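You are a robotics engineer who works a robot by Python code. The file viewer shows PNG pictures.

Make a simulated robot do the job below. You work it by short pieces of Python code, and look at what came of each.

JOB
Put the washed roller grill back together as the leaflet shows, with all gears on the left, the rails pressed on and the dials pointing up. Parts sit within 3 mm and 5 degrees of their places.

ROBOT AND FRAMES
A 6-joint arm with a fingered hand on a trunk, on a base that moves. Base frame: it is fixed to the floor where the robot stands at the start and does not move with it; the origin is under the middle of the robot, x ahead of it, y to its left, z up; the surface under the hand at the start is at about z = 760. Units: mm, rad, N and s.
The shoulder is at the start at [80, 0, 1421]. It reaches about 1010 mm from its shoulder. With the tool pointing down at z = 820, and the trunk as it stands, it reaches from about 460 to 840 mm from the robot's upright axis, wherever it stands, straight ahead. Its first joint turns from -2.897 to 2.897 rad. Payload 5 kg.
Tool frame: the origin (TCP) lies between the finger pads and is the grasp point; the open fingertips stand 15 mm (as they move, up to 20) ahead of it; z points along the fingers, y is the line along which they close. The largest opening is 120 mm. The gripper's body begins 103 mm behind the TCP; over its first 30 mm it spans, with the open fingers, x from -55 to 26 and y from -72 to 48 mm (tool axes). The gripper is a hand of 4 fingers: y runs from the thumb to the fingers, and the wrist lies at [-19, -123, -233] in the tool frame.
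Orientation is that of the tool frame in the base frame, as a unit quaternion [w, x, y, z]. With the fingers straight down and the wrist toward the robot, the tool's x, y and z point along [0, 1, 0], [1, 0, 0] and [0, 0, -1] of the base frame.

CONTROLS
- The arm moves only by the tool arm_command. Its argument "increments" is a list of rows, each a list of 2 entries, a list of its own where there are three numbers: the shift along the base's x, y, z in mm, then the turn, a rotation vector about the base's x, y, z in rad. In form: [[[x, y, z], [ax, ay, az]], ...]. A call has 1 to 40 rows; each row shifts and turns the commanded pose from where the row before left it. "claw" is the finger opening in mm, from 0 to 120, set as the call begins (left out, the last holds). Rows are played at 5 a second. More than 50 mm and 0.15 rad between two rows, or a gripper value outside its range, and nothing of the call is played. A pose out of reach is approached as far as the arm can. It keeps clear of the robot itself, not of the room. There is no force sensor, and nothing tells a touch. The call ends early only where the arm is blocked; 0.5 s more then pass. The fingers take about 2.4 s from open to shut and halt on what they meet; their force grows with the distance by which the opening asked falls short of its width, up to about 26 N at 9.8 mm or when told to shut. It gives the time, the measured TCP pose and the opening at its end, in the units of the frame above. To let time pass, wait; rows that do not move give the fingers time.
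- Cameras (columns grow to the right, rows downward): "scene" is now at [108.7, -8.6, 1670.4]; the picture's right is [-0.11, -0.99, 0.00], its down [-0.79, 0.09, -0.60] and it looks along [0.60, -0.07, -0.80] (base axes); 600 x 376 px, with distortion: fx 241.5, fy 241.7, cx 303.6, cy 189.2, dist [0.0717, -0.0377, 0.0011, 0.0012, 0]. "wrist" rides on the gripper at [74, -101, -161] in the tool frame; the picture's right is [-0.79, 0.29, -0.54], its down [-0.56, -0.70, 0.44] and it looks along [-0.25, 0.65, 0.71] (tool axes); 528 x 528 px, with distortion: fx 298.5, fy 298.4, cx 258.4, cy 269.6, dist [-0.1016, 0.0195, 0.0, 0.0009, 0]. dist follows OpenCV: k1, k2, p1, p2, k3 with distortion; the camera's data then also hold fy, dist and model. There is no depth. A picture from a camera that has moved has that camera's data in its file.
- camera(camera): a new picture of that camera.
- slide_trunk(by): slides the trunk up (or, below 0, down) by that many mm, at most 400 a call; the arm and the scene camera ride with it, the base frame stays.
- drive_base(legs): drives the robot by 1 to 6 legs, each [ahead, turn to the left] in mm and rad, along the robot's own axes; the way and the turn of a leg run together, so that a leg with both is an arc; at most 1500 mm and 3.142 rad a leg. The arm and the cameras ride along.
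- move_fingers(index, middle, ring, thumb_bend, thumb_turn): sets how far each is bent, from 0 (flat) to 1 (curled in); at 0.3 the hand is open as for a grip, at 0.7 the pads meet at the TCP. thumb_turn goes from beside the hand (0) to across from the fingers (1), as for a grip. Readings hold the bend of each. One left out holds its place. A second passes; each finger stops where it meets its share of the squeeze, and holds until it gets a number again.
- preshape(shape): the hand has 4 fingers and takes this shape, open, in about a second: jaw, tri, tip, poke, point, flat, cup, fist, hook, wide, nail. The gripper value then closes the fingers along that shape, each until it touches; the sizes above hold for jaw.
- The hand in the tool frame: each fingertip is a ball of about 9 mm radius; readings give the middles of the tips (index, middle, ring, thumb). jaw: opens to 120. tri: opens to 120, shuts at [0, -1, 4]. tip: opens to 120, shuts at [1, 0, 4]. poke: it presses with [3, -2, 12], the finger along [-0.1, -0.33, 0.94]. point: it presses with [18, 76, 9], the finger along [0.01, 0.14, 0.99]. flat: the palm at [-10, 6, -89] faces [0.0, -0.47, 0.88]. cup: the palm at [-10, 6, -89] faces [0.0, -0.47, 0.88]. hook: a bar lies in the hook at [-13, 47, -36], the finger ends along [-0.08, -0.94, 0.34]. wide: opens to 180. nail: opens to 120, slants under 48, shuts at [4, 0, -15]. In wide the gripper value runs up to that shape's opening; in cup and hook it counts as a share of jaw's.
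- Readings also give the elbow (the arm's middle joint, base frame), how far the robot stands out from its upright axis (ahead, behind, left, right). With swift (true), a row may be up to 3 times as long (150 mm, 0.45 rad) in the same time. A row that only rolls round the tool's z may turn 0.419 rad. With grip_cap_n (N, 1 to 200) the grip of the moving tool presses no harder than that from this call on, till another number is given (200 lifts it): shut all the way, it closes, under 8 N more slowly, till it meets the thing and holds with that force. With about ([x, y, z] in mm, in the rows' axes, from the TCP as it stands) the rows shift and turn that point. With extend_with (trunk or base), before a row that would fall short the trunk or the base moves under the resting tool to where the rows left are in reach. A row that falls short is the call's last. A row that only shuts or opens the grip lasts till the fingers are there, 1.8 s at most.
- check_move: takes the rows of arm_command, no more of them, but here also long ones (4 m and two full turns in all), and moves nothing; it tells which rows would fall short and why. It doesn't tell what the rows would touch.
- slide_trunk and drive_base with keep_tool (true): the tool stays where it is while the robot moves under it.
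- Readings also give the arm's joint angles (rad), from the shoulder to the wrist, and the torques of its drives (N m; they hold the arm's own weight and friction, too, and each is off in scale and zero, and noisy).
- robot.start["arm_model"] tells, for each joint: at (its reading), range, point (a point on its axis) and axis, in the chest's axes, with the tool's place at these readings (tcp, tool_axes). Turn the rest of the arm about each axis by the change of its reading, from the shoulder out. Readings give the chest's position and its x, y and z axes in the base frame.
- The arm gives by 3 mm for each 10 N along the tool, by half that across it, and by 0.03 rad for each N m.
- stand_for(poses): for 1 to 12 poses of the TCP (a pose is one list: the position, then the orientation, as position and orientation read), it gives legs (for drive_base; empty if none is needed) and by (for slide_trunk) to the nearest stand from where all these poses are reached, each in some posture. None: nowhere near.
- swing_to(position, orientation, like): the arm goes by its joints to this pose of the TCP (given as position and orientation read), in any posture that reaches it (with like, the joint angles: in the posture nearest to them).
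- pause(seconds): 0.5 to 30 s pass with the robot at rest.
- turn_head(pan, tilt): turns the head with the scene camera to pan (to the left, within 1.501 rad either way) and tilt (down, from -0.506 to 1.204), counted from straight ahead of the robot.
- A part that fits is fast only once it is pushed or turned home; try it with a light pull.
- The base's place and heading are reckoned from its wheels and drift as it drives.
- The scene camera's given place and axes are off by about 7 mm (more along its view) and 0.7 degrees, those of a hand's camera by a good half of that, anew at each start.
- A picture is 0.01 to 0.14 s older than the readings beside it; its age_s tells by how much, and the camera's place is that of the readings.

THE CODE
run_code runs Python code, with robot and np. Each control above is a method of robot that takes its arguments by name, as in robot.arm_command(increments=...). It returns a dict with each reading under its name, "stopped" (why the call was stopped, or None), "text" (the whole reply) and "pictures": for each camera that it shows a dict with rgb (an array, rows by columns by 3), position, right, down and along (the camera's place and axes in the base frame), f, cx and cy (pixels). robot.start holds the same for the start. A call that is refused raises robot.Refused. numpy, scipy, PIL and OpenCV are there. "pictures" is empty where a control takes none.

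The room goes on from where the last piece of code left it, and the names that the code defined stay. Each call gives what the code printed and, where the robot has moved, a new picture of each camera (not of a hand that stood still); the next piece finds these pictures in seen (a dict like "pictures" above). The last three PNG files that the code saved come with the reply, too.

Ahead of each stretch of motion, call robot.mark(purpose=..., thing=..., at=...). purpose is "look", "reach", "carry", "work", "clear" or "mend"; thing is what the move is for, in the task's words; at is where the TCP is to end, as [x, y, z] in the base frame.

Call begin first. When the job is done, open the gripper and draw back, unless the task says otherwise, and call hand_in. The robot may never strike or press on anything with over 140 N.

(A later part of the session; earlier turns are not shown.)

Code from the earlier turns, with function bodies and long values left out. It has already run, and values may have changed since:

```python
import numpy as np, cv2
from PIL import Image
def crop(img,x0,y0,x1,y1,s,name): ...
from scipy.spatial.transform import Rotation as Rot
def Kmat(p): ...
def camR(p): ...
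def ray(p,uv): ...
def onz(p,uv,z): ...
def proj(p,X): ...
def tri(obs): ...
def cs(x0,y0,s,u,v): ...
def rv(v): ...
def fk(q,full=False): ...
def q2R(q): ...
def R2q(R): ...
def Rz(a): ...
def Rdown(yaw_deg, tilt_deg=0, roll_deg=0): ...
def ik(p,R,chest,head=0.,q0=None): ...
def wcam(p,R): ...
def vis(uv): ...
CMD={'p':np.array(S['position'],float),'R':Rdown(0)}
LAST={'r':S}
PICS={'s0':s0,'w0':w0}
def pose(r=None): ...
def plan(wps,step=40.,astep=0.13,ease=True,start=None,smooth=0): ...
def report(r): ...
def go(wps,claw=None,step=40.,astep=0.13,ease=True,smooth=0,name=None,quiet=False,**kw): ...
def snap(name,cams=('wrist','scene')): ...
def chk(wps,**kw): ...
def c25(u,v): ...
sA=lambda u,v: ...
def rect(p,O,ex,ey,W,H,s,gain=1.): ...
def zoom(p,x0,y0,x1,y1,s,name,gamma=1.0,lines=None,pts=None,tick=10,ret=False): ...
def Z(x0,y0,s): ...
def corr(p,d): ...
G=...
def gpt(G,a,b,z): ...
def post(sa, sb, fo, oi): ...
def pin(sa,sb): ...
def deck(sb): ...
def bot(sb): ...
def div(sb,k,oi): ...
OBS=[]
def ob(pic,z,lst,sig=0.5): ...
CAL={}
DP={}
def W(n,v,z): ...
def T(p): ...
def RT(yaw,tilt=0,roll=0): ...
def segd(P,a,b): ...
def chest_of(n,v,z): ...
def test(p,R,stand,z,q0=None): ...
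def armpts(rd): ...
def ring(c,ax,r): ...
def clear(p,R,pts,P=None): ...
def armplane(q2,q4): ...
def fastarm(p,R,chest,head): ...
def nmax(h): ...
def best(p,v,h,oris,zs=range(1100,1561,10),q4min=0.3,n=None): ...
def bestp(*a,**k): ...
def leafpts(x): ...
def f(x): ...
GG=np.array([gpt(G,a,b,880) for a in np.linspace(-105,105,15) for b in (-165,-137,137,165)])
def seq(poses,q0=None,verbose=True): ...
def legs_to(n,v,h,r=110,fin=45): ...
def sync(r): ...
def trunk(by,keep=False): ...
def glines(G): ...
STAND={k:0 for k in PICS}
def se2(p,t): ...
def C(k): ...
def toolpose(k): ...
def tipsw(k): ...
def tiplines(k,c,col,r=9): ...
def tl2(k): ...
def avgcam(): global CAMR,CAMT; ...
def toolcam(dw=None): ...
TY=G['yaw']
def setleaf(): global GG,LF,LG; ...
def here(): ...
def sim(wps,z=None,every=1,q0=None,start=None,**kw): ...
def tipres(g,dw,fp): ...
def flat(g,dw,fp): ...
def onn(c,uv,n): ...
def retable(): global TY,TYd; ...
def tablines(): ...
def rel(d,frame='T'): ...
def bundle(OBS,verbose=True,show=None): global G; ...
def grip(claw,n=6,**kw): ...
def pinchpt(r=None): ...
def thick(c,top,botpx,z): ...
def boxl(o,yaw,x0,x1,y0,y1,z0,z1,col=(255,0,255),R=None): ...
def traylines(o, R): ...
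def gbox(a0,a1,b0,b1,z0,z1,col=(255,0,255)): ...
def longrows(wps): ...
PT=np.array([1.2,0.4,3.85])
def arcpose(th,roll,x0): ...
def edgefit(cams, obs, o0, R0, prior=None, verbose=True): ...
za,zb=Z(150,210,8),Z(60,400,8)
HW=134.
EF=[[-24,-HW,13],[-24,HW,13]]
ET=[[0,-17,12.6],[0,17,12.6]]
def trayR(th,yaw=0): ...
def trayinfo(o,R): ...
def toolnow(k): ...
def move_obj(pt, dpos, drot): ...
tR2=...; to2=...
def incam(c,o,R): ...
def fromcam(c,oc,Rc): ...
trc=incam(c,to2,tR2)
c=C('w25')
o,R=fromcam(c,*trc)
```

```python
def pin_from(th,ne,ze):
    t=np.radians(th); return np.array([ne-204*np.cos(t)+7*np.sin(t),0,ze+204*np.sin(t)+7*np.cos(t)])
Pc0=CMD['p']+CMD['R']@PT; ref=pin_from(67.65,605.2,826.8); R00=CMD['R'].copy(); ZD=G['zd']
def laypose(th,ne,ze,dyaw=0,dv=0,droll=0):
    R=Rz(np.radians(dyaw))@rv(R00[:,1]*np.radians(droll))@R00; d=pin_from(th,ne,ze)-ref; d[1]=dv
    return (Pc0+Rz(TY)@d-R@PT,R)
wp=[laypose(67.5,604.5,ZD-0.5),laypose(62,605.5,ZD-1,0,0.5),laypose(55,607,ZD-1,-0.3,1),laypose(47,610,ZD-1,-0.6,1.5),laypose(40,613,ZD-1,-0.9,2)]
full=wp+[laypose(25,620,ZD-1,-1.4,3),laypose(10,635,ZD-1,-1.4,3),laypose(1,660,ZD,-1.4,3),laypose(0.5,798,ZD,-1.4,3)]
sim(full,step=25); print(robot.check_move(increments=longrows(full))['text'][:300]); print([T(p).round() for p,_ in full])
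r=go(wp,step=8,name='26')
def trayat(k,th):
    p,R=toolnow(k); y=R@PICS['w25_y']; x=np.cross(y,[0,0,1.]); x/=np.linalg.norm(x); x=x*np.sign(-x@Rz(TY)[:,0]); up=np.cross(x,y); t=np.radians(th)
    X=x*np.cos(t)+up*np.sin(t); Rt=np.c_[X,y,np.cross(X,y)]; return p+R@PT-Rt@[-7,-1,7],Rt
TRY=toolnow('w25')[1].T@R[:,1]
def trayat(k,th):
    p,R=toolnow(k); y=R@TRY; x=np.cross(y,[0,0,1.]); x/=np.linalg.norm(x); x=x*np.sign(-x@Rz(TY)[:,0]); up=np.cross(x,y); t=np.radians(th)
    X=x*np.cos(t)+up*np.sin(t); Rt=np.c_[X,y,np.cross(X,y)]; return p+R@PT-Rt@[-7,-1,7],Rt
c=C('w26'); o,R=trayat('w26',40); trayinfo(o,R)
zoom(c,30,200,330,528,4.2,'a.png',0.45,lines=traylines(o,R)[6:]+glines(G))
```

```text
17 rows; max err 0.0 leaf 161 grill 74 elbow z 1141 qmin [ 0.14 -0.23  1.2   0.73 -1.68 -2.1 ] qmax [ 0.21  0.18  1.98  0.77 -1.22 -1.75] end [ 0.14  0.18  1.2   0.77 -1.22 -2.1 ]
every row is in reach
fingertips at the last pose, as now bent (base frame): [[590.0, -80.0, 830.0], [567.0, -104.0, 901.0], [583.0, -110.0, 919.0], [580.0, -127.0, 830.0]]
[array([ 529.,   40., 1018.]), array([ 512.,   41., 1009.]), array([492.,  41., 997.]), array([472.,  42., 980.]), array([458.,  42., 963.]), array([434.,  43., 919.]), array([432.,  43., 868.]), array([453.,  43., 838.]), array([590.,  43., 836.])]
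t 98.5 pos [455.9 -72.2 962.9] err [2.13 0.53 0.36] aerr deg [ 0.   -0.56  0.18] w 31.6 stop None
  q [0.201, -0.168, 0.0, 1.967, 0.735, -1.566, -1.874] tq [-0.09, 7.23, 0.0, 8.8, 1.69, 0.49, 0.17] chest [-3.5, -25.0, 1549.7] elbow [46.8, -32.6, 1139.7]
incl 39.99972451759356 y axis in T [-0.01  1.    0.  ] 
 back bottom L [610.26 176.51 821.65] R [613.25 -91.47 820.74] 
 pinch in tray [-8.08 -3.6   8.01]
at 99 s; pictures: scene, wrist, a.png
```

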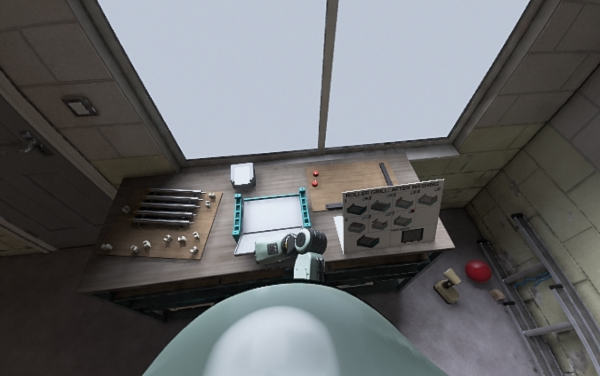

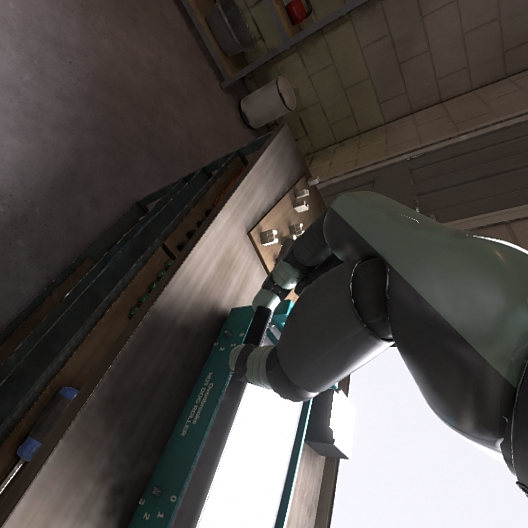

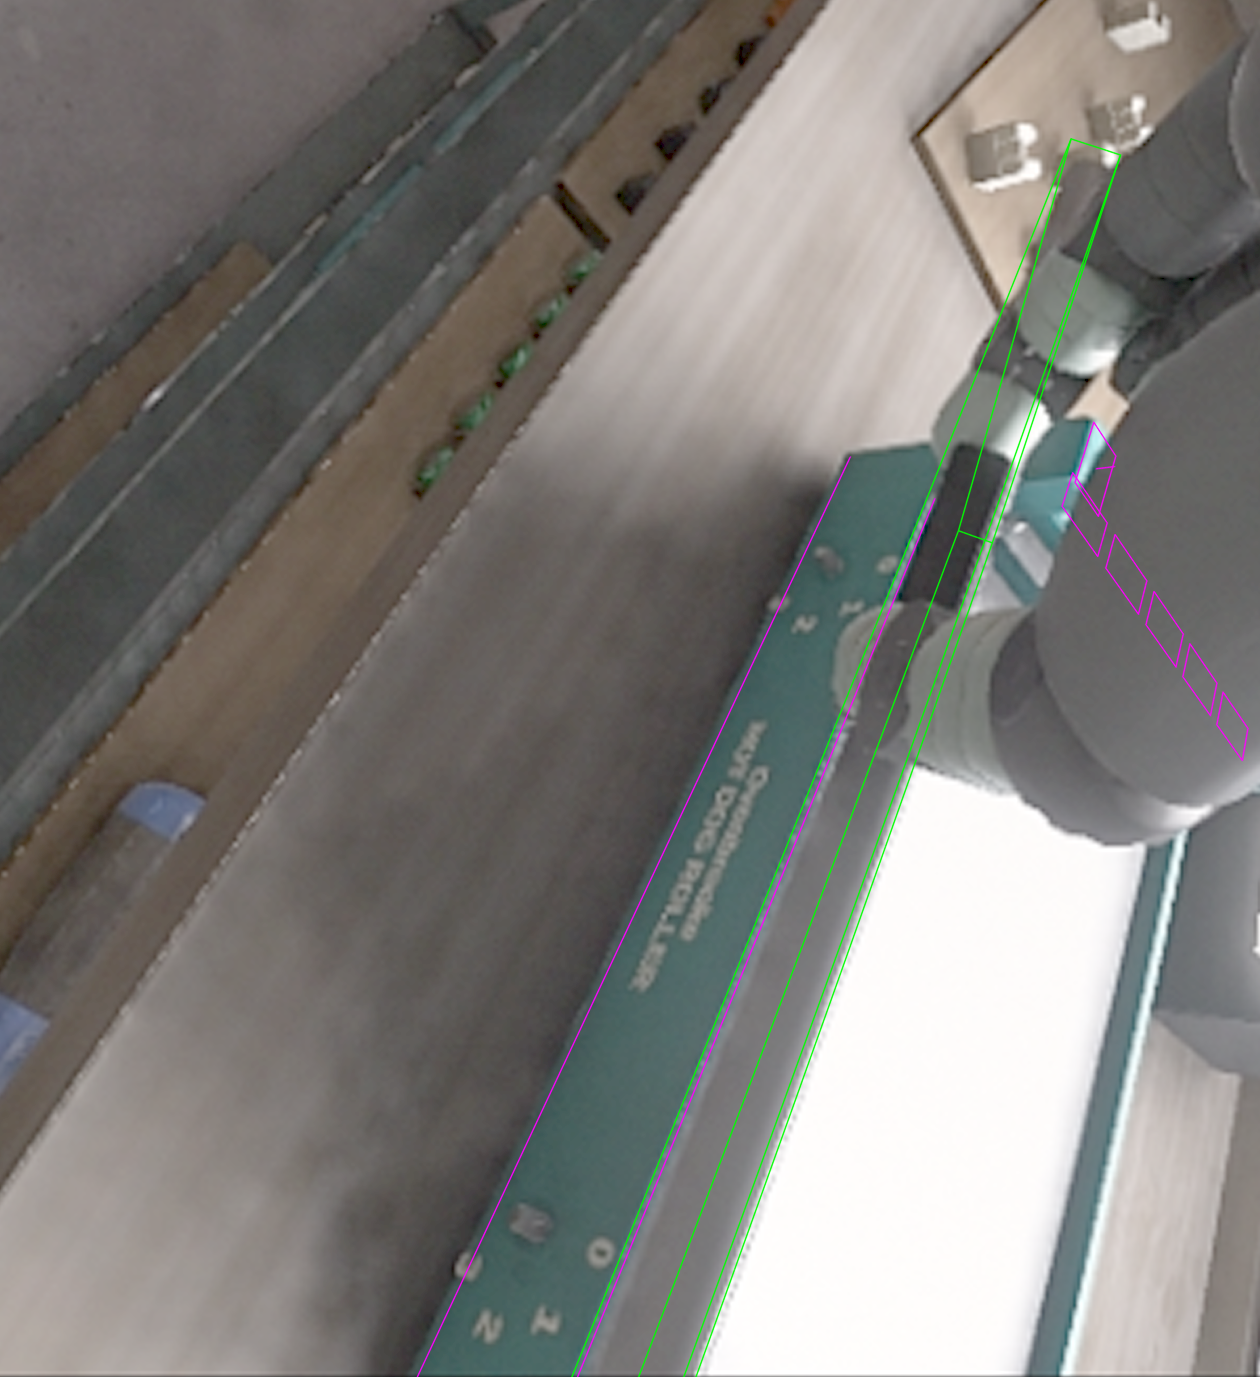

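```python
robot.mark(purpose='work',thing='drip tray',at=W(590,43,833).tolist())
wp=[laypose(32,616,ZD-1,-1.2,2.5),laypose(24,620,ZD-1,-1.4,3),laypose(16,626,ZD-1.5,-1.4,3),laypose(9,635,ZD-2,-1.4,3),laypose(4,648,ZD-2,-1.4,3),laypose(1.5,665,ZD-2,-1.4,3)]
r=go(wp,step=10,name='27')
c=C('w27'); o,R=trayat('w27',1.5); trayinfo(o,R)
zoom(c,150,200,528,528,3.6,'a.png',0.55,lines=traylines(o,R)[6:]+glines(G))
zoom(C('s27'),215,175,335,280,10,'b.png',0.7,lines=traylines(o,R)[6:]+glines(G))
```

```text
t 102.2 pos [457.3 -71.5 836.2] err [ 3.26  0.26 -1.19] aerr deg [-0.16 -0.2  -0.06] w 31.2 stop None
  q [0.19, -0.148, 0.0, 1.576, 0.766, -1.281, -2.112] tq [1.01, 8.32, -0.05, 8.59, 1.71, -0.14, 0.19] chest [-3.0, -24.9, 1549.7] elbow [50.5, -36.1, 1141.4]
incl 1.4999997112036725 y axis in T [-0.  1. -0.] 
 back bottom L [666.78 176.6  819.11] R [666.78 -91.4  819.27] 
 pinch in tray [-7.05 -2.67  7.7 ]
at 102 s; pictures: scene, wrist, a.png, b.png
```

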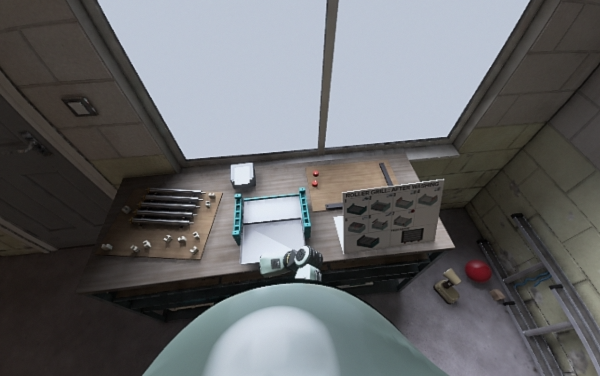

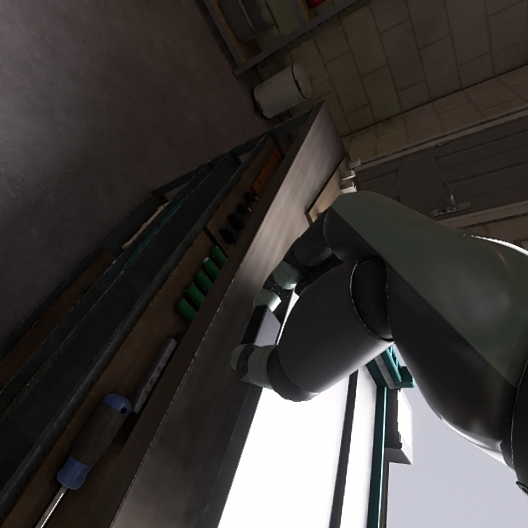

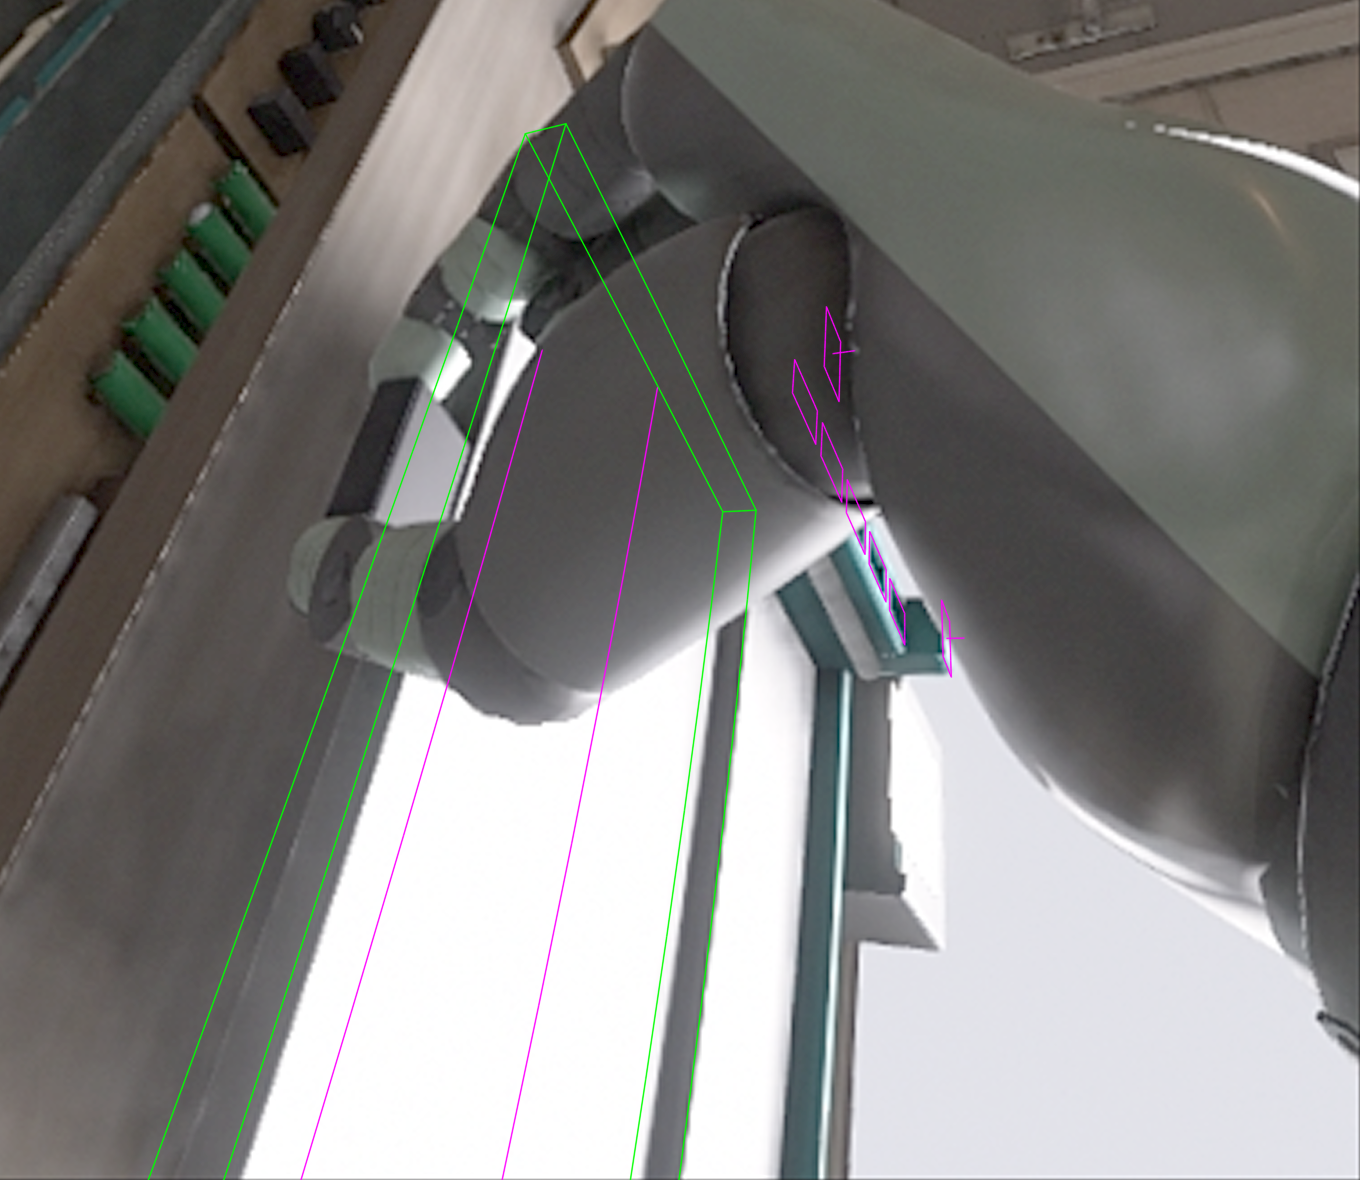

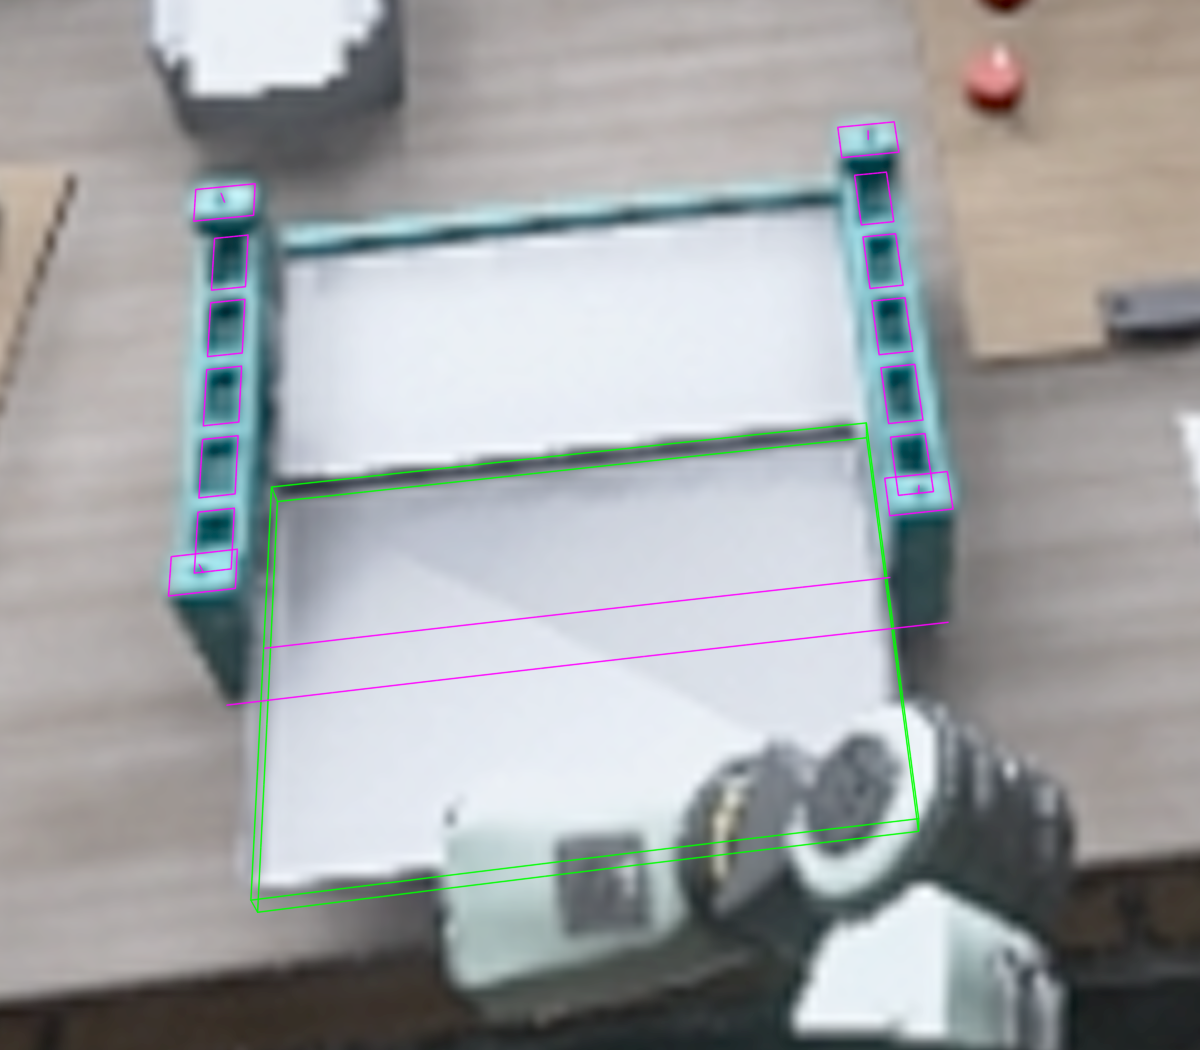

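```python
z=Z(150,200,3.6)
print('back wall foot',T(onz(c,[z(816,668),z(781,1175),z(797,950)],ZD)))
print('rim top',T(onz(c,[z(745,612),z(680,1175)],ZD+13)),'rim foot',T(onz(c,[z(718,630),z(643,1175)],ZD+2)))
p,R=toolnow('w27'); print('pinch',T(p+R@PT),T(pinchpt()))
zoom(c,330,340,430,420,13,'a.png',0.8,lines=gbox(98,104.2,-137,137,ZD,ZD+12,(255,255,0))+gbox(-88.5,88.5,126.5,137,841,847))
```

```text
back wall foot [[800.88 182.53 819.01]
 [803.42 -14.77 819.01]
 [800.76  60.84 819.01]]
rim top [[666.9  133.33 832.01]
 [668.39 -35.29 832.01]] rim foot [[671.67 128.99 821.01]
 [670.87 -37.32 821.01]]
pinch [461.04  43.6  831.58] [461.11  45.27 832.27]
at 102 s; pictures: a.png
```

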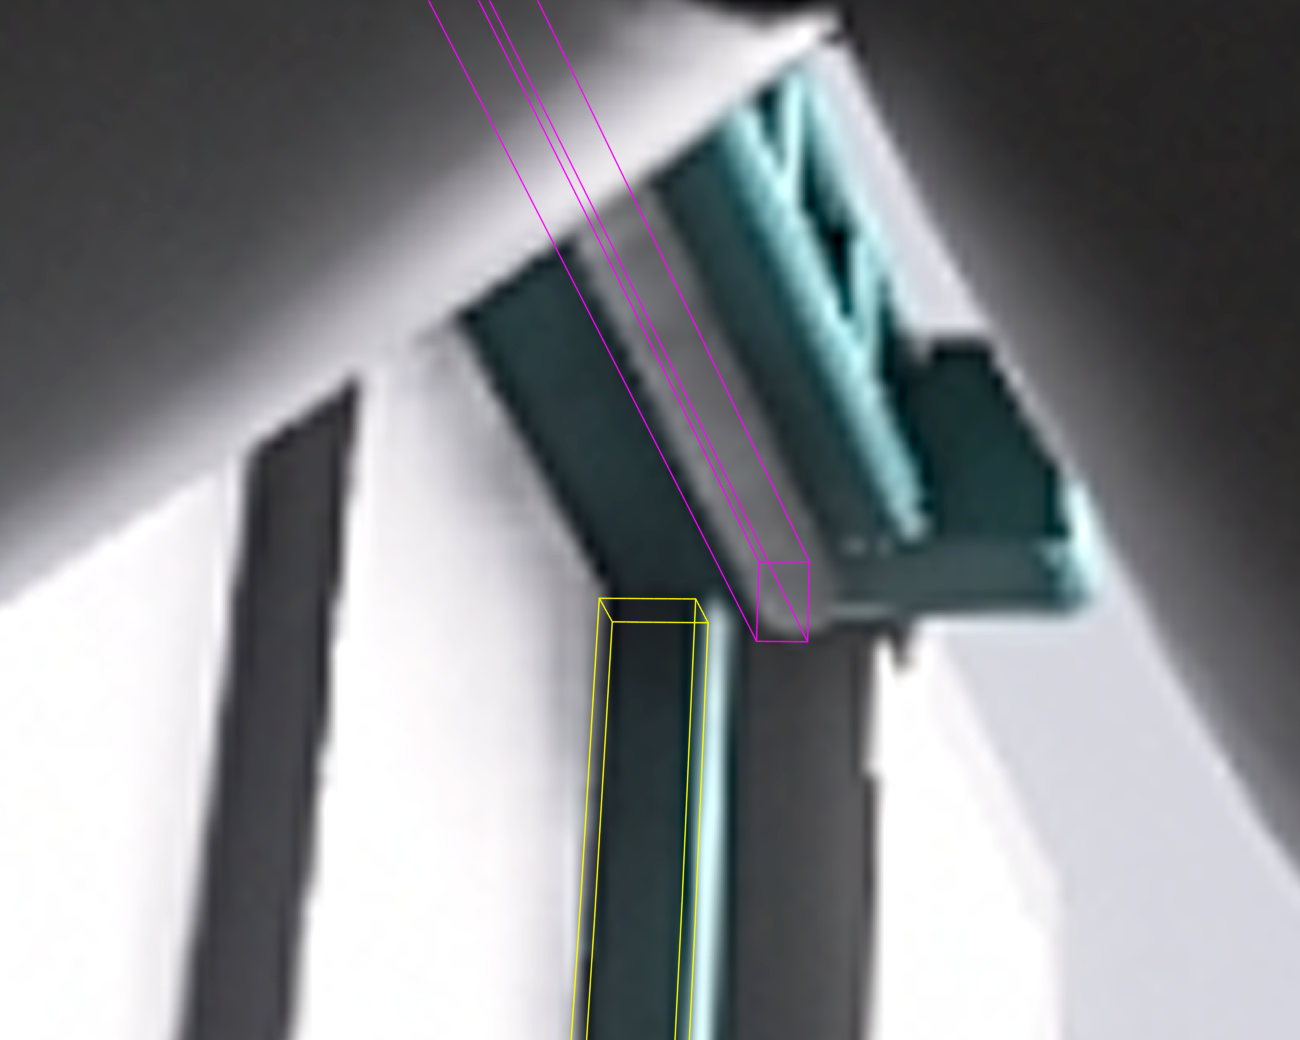

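```python
def about_pinch(d,R): 
    P=CMD['p']+CMD['R']@PT+Rz(TY)@np.array(d,float); return (P-R@PT,R)
R1=rv(CMD['R'][:,1]*np.radians(38))@CMD['R']; print(T(R1[:,2]))
wp=[about_pinch([124,0,-2],R1)]; sim(wp,step=12,astep=0.07)
if T(R1[:,2])[0]<0:
    r=go(wp,step=12,astep=0.07,name='28',about=PT_w.tolist()) if False else go(wp,step=12,astep=0.07,name='28')
    c=C('w28'); o,R=trayat('w28',0.8); trayinfo(o,R); p,Rr=toolnow('w28'); print(T(p+Rr@PT))
    zoom(c,150,200,528,528,3.6,'a.png',0.55,lines=traylines(o,R)[6:]+glines(G)+gbox(98,104.2,-137,137,ZD,ZD+12,(255,255,0)))
    zoom(C('s28'),215,175,335,280,10,'b.png',0.7)
```

```text
[-0.24 -0.   -0.97]
12 rows; max err 10.4 leaf 125 grill 69 elbow z 1141 qmin [ 0.09 -0.12  0.24  0.63 -1.51 -2.07] qmax [ 0.19  0.76  1.56  0.75 -1.32 -1.8 ] end [ 0.09  0.76  0.24  0.63 -1.35 -1.87]
t 105.0 pos [ 571.8 -101.7  835. ] err [-4.88  1.35  0.17] aerr deg [-0.45 -2.71  0.03] w 31.1 stop None
  q [0.098, 0.759, 0.0, 0.218, 0.644, -1.328, -1.909] tq [0.89, 23.72, -0.42, 5.92, 0.94, -1.27, 0.22] chest [-3.0, -24.7, 1549.7] elbow [365.6, -147.3, 1279.4]
incl 0.7998712839313002 y axis in T [-0.01  1.   -0.02] 
 back bottom L [781.13 176.73 818.65] R [783.71 -91.22 823.46] 
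 pinch in tray [-8.31 -3.59  7.55]
[576.54  41.95 830.91]
at 105 s; pictures: scene, wrist, a.png, b.png
```

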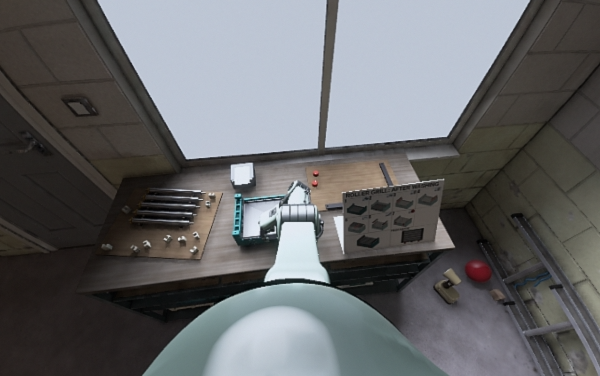

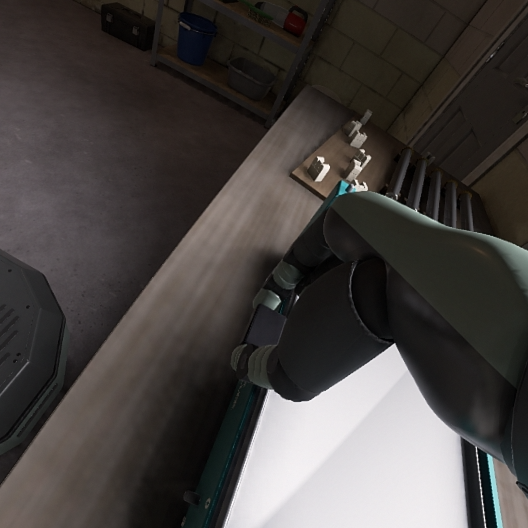

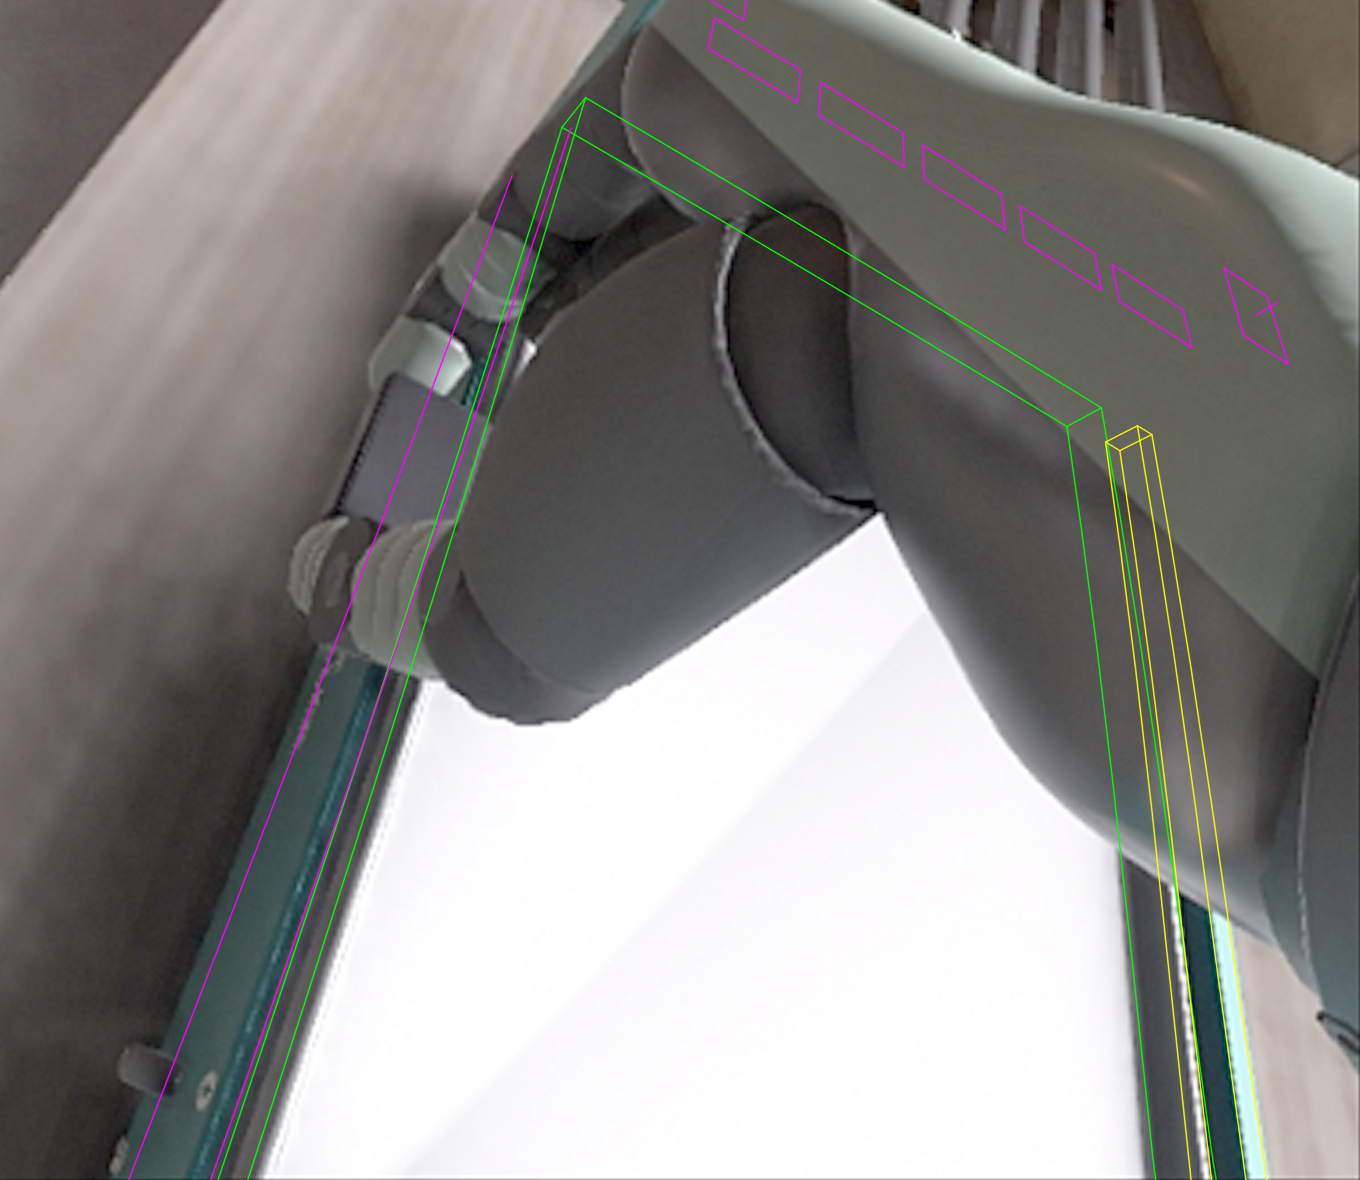

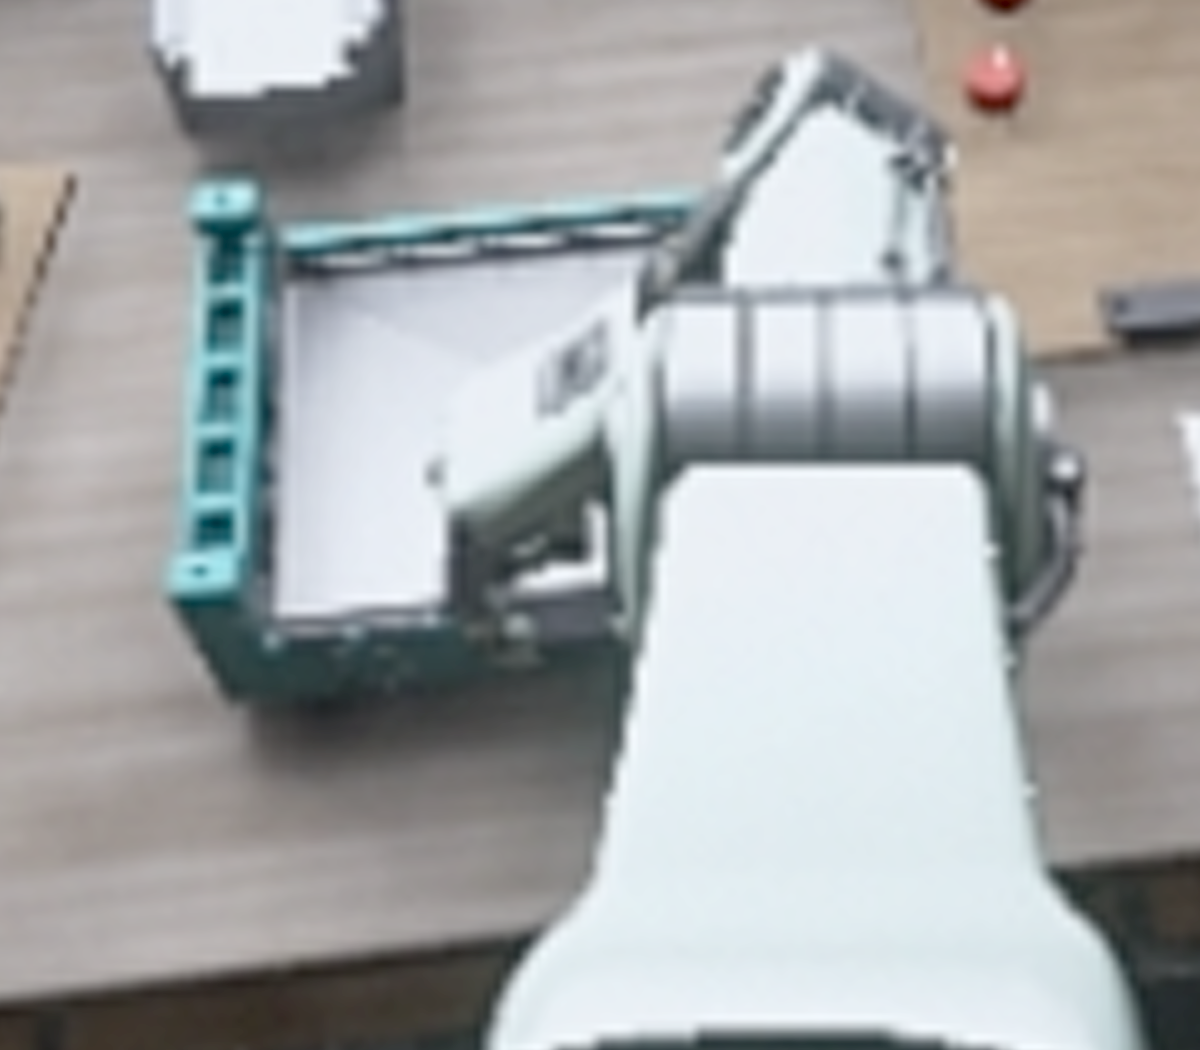

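```python
print(LAST['r']['text'][:300])
_go=go
def go(wps,claw=None,step=40.,astep=0.13,ease=True,smooth=0,name=None,quiet=False,check=True,**kw):
    if check:
        rows,ps=plan(wps,step,astep,ease,smooth=smooth); c,h=here(); q=np.array(LAST['r']['joint angles'])
        for p,R in ps:
            q,e,pts=ik(p,R,c,h,q); cl=clear(p,R,pts).min(); cg=clear(p,R,pts,GG)[:4].min()
            if e>1 or cl<12 or cg<10 or q[1]<-0.31 or q[3]<0.27: raise RuntimeError('plan refused at %s: err %.1f leaf %.0f grill %.0f q %s'%(T(p),e,cl,cg,q))
    return _go(wps,claw,step,astep,ease,smooth,name,quiet,**kw)
r=robot.slide_trunk(by=-70,keep_tool=True); sync(r); print(r['width'],r['joint torques'],T(r['position']),T(pinchpt()),np.degrees(Rot.from_matrix(pose()[1]@R1.T).as_rotvec()))
snap('29'); p,Rr=toolnow('w29'); print(T(p+Rr@PT))
```

```text
time: 105.0
position: [571.8, -101.7, 835.0]
orientation: [-0.097, 0.105, 0.99, 0.015]
width: 31.1
shape: tip
bend: [0.59, 1.0, 1.0, 0.6, 1.0]
fingertips: [[1.2, 25.6, 4.2], [-11.6, -2.9, -69.0], [-34.4, -5.3, -78.1], [-0.1, -23.0, 3.4]]
joint angles: [0.098, 0.759, 0.0, 0.218, 0.644, -1.328, -1.909
107.3 stop None pos [ 571.  -100.9  834.1] [578.19  43.85 834.1 ] base [0.4, -22.1, -0.249] chest [-2.3, -26.1, 1482.9] q [0.098, 0.527, 0.0, 0.885, 0.627, -1.682, -1.651]
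31.1 [0.74, 23.14, -0.57, 7.7, 1.36, -0.85, 0.12] [578.19  43.85 834.1 ] [576.84  45.13 830.5 ] [-0.44 -2.35 -0.21]
[576.51  42.41 831.86]
at 107 s; pictures: scene, wrist
```

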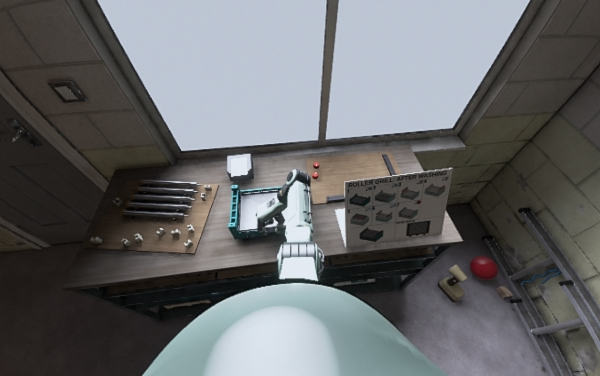

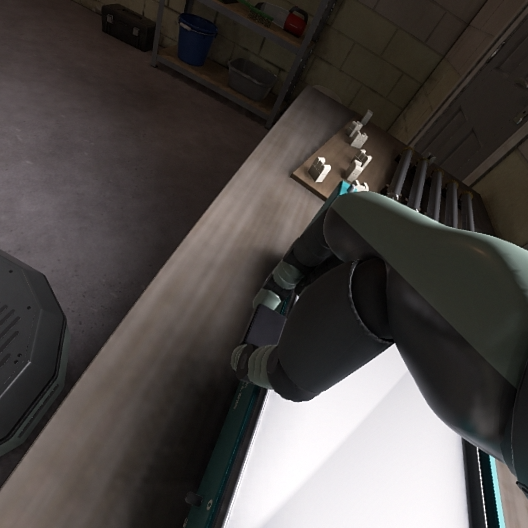

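```python
r=go([(rel([13,0,-1]),None)],step=5,name='30'); p,Rr=toolnow('w30'); print(T(p+Rr@PT),T(pinchpt()))
Image.fromarray(np.hstack([zoom(PICS[k],440,420,520,528,8,'',0.7,ret=True) for k in('w29','w30')])).save('a.png')
Image.fromarray(np.hstack([zoom(PICS[k],170,380,280,528,6,'',0.5,ret=True) for k in('w29','w30')])).save('b.png')
```

```text
t 108.5 pos [ 580.8 -105.3  834.2] err [-2.79 -1.18  1.1 ] aerr deg [0.01 0.11 0.  ] w 31.1 stop None
  q [0.096, 0.578, 0.0, 0.792, 0.623, -1.653, -1.672] tq [0.22, 26.02, -0.34, 8.63, 1.47, 0.75, -0.17] chest [-4.3, -25.9, 1482.8] elbow [314.6, -129.3, 1163.5]
[586.04  42.41 831.64] [586.91  43.43 830.91]
at 108 s; pictures: scene, wrist, a.png, b.png
```

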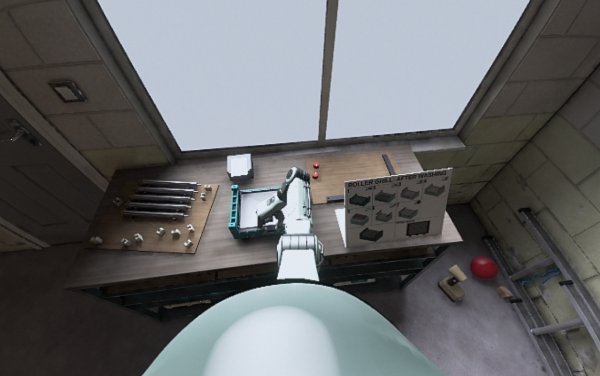

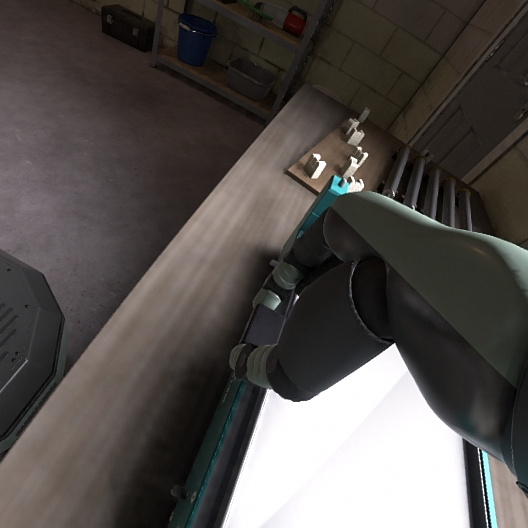

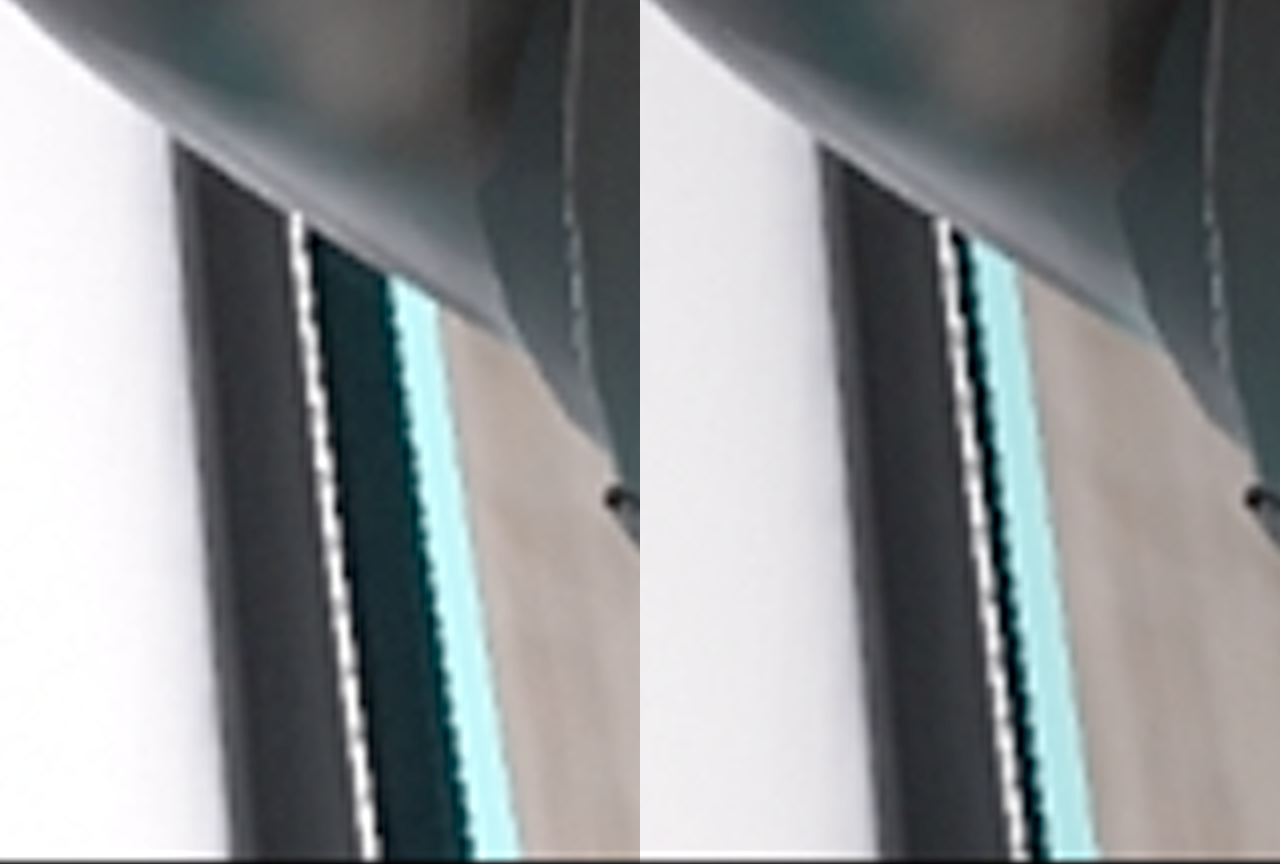

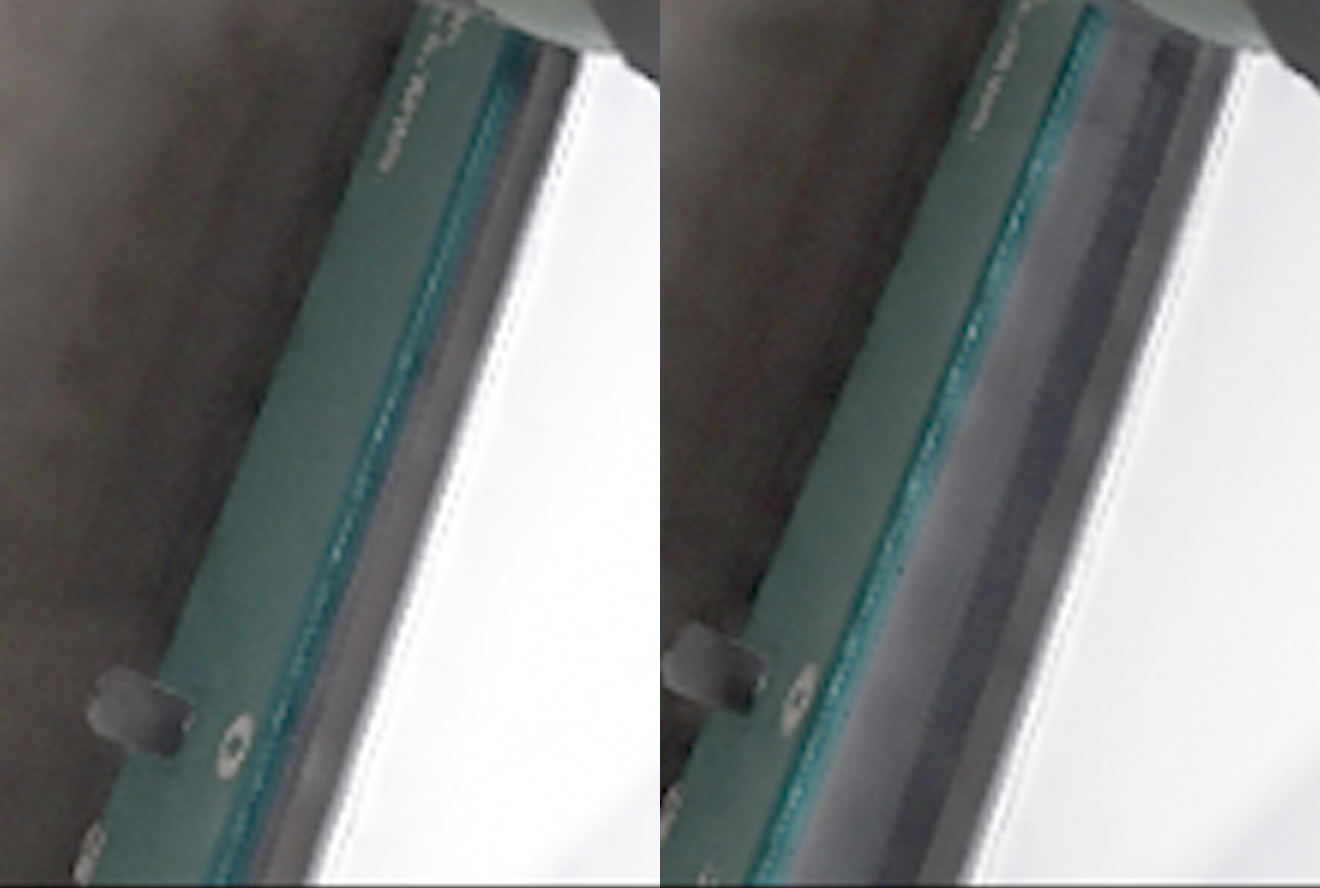

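```python
r=go([(rel([3.5,0,-1]),None)],step=3,name='31'); p,Rr=toolnow('w31'); print(T(p+Rr@PT),T(pinchpt()))
Image.fromarray(np.hstack([zoom(PICS[k],440,420,520,528,8,'',0.7,ret=True) for k in('w30','w31')])).save('a.png')
Image.fromarray(np.hstack([zoom(PICS[k],170,380,280,528,6,'',0.5,ret=True) for k in('w30','w31')])).save('b.png')
```

```text
t 109.1 pos [ 580.6 -105.1  835.5] err [-6.38 -0.11  3.4 ] aerr deg [0.08 0.45 0.35] w 31.1 stop None
  q [0.094, 0.592, 0.0, 0.763, 0.621, -1.644, -1.677] tq [0.16, 28.91, -0.28, 10.16, 1.64, 2.66, -0.55] chest [-5.7, -24.5, 1483.3] elbow [320.7, -132.2, 1165.3]
[587.64  43.45 830.87] [585.84  43.68 832.55]
at 109 s; pictures: scene, wrist, a.png, b.png
```

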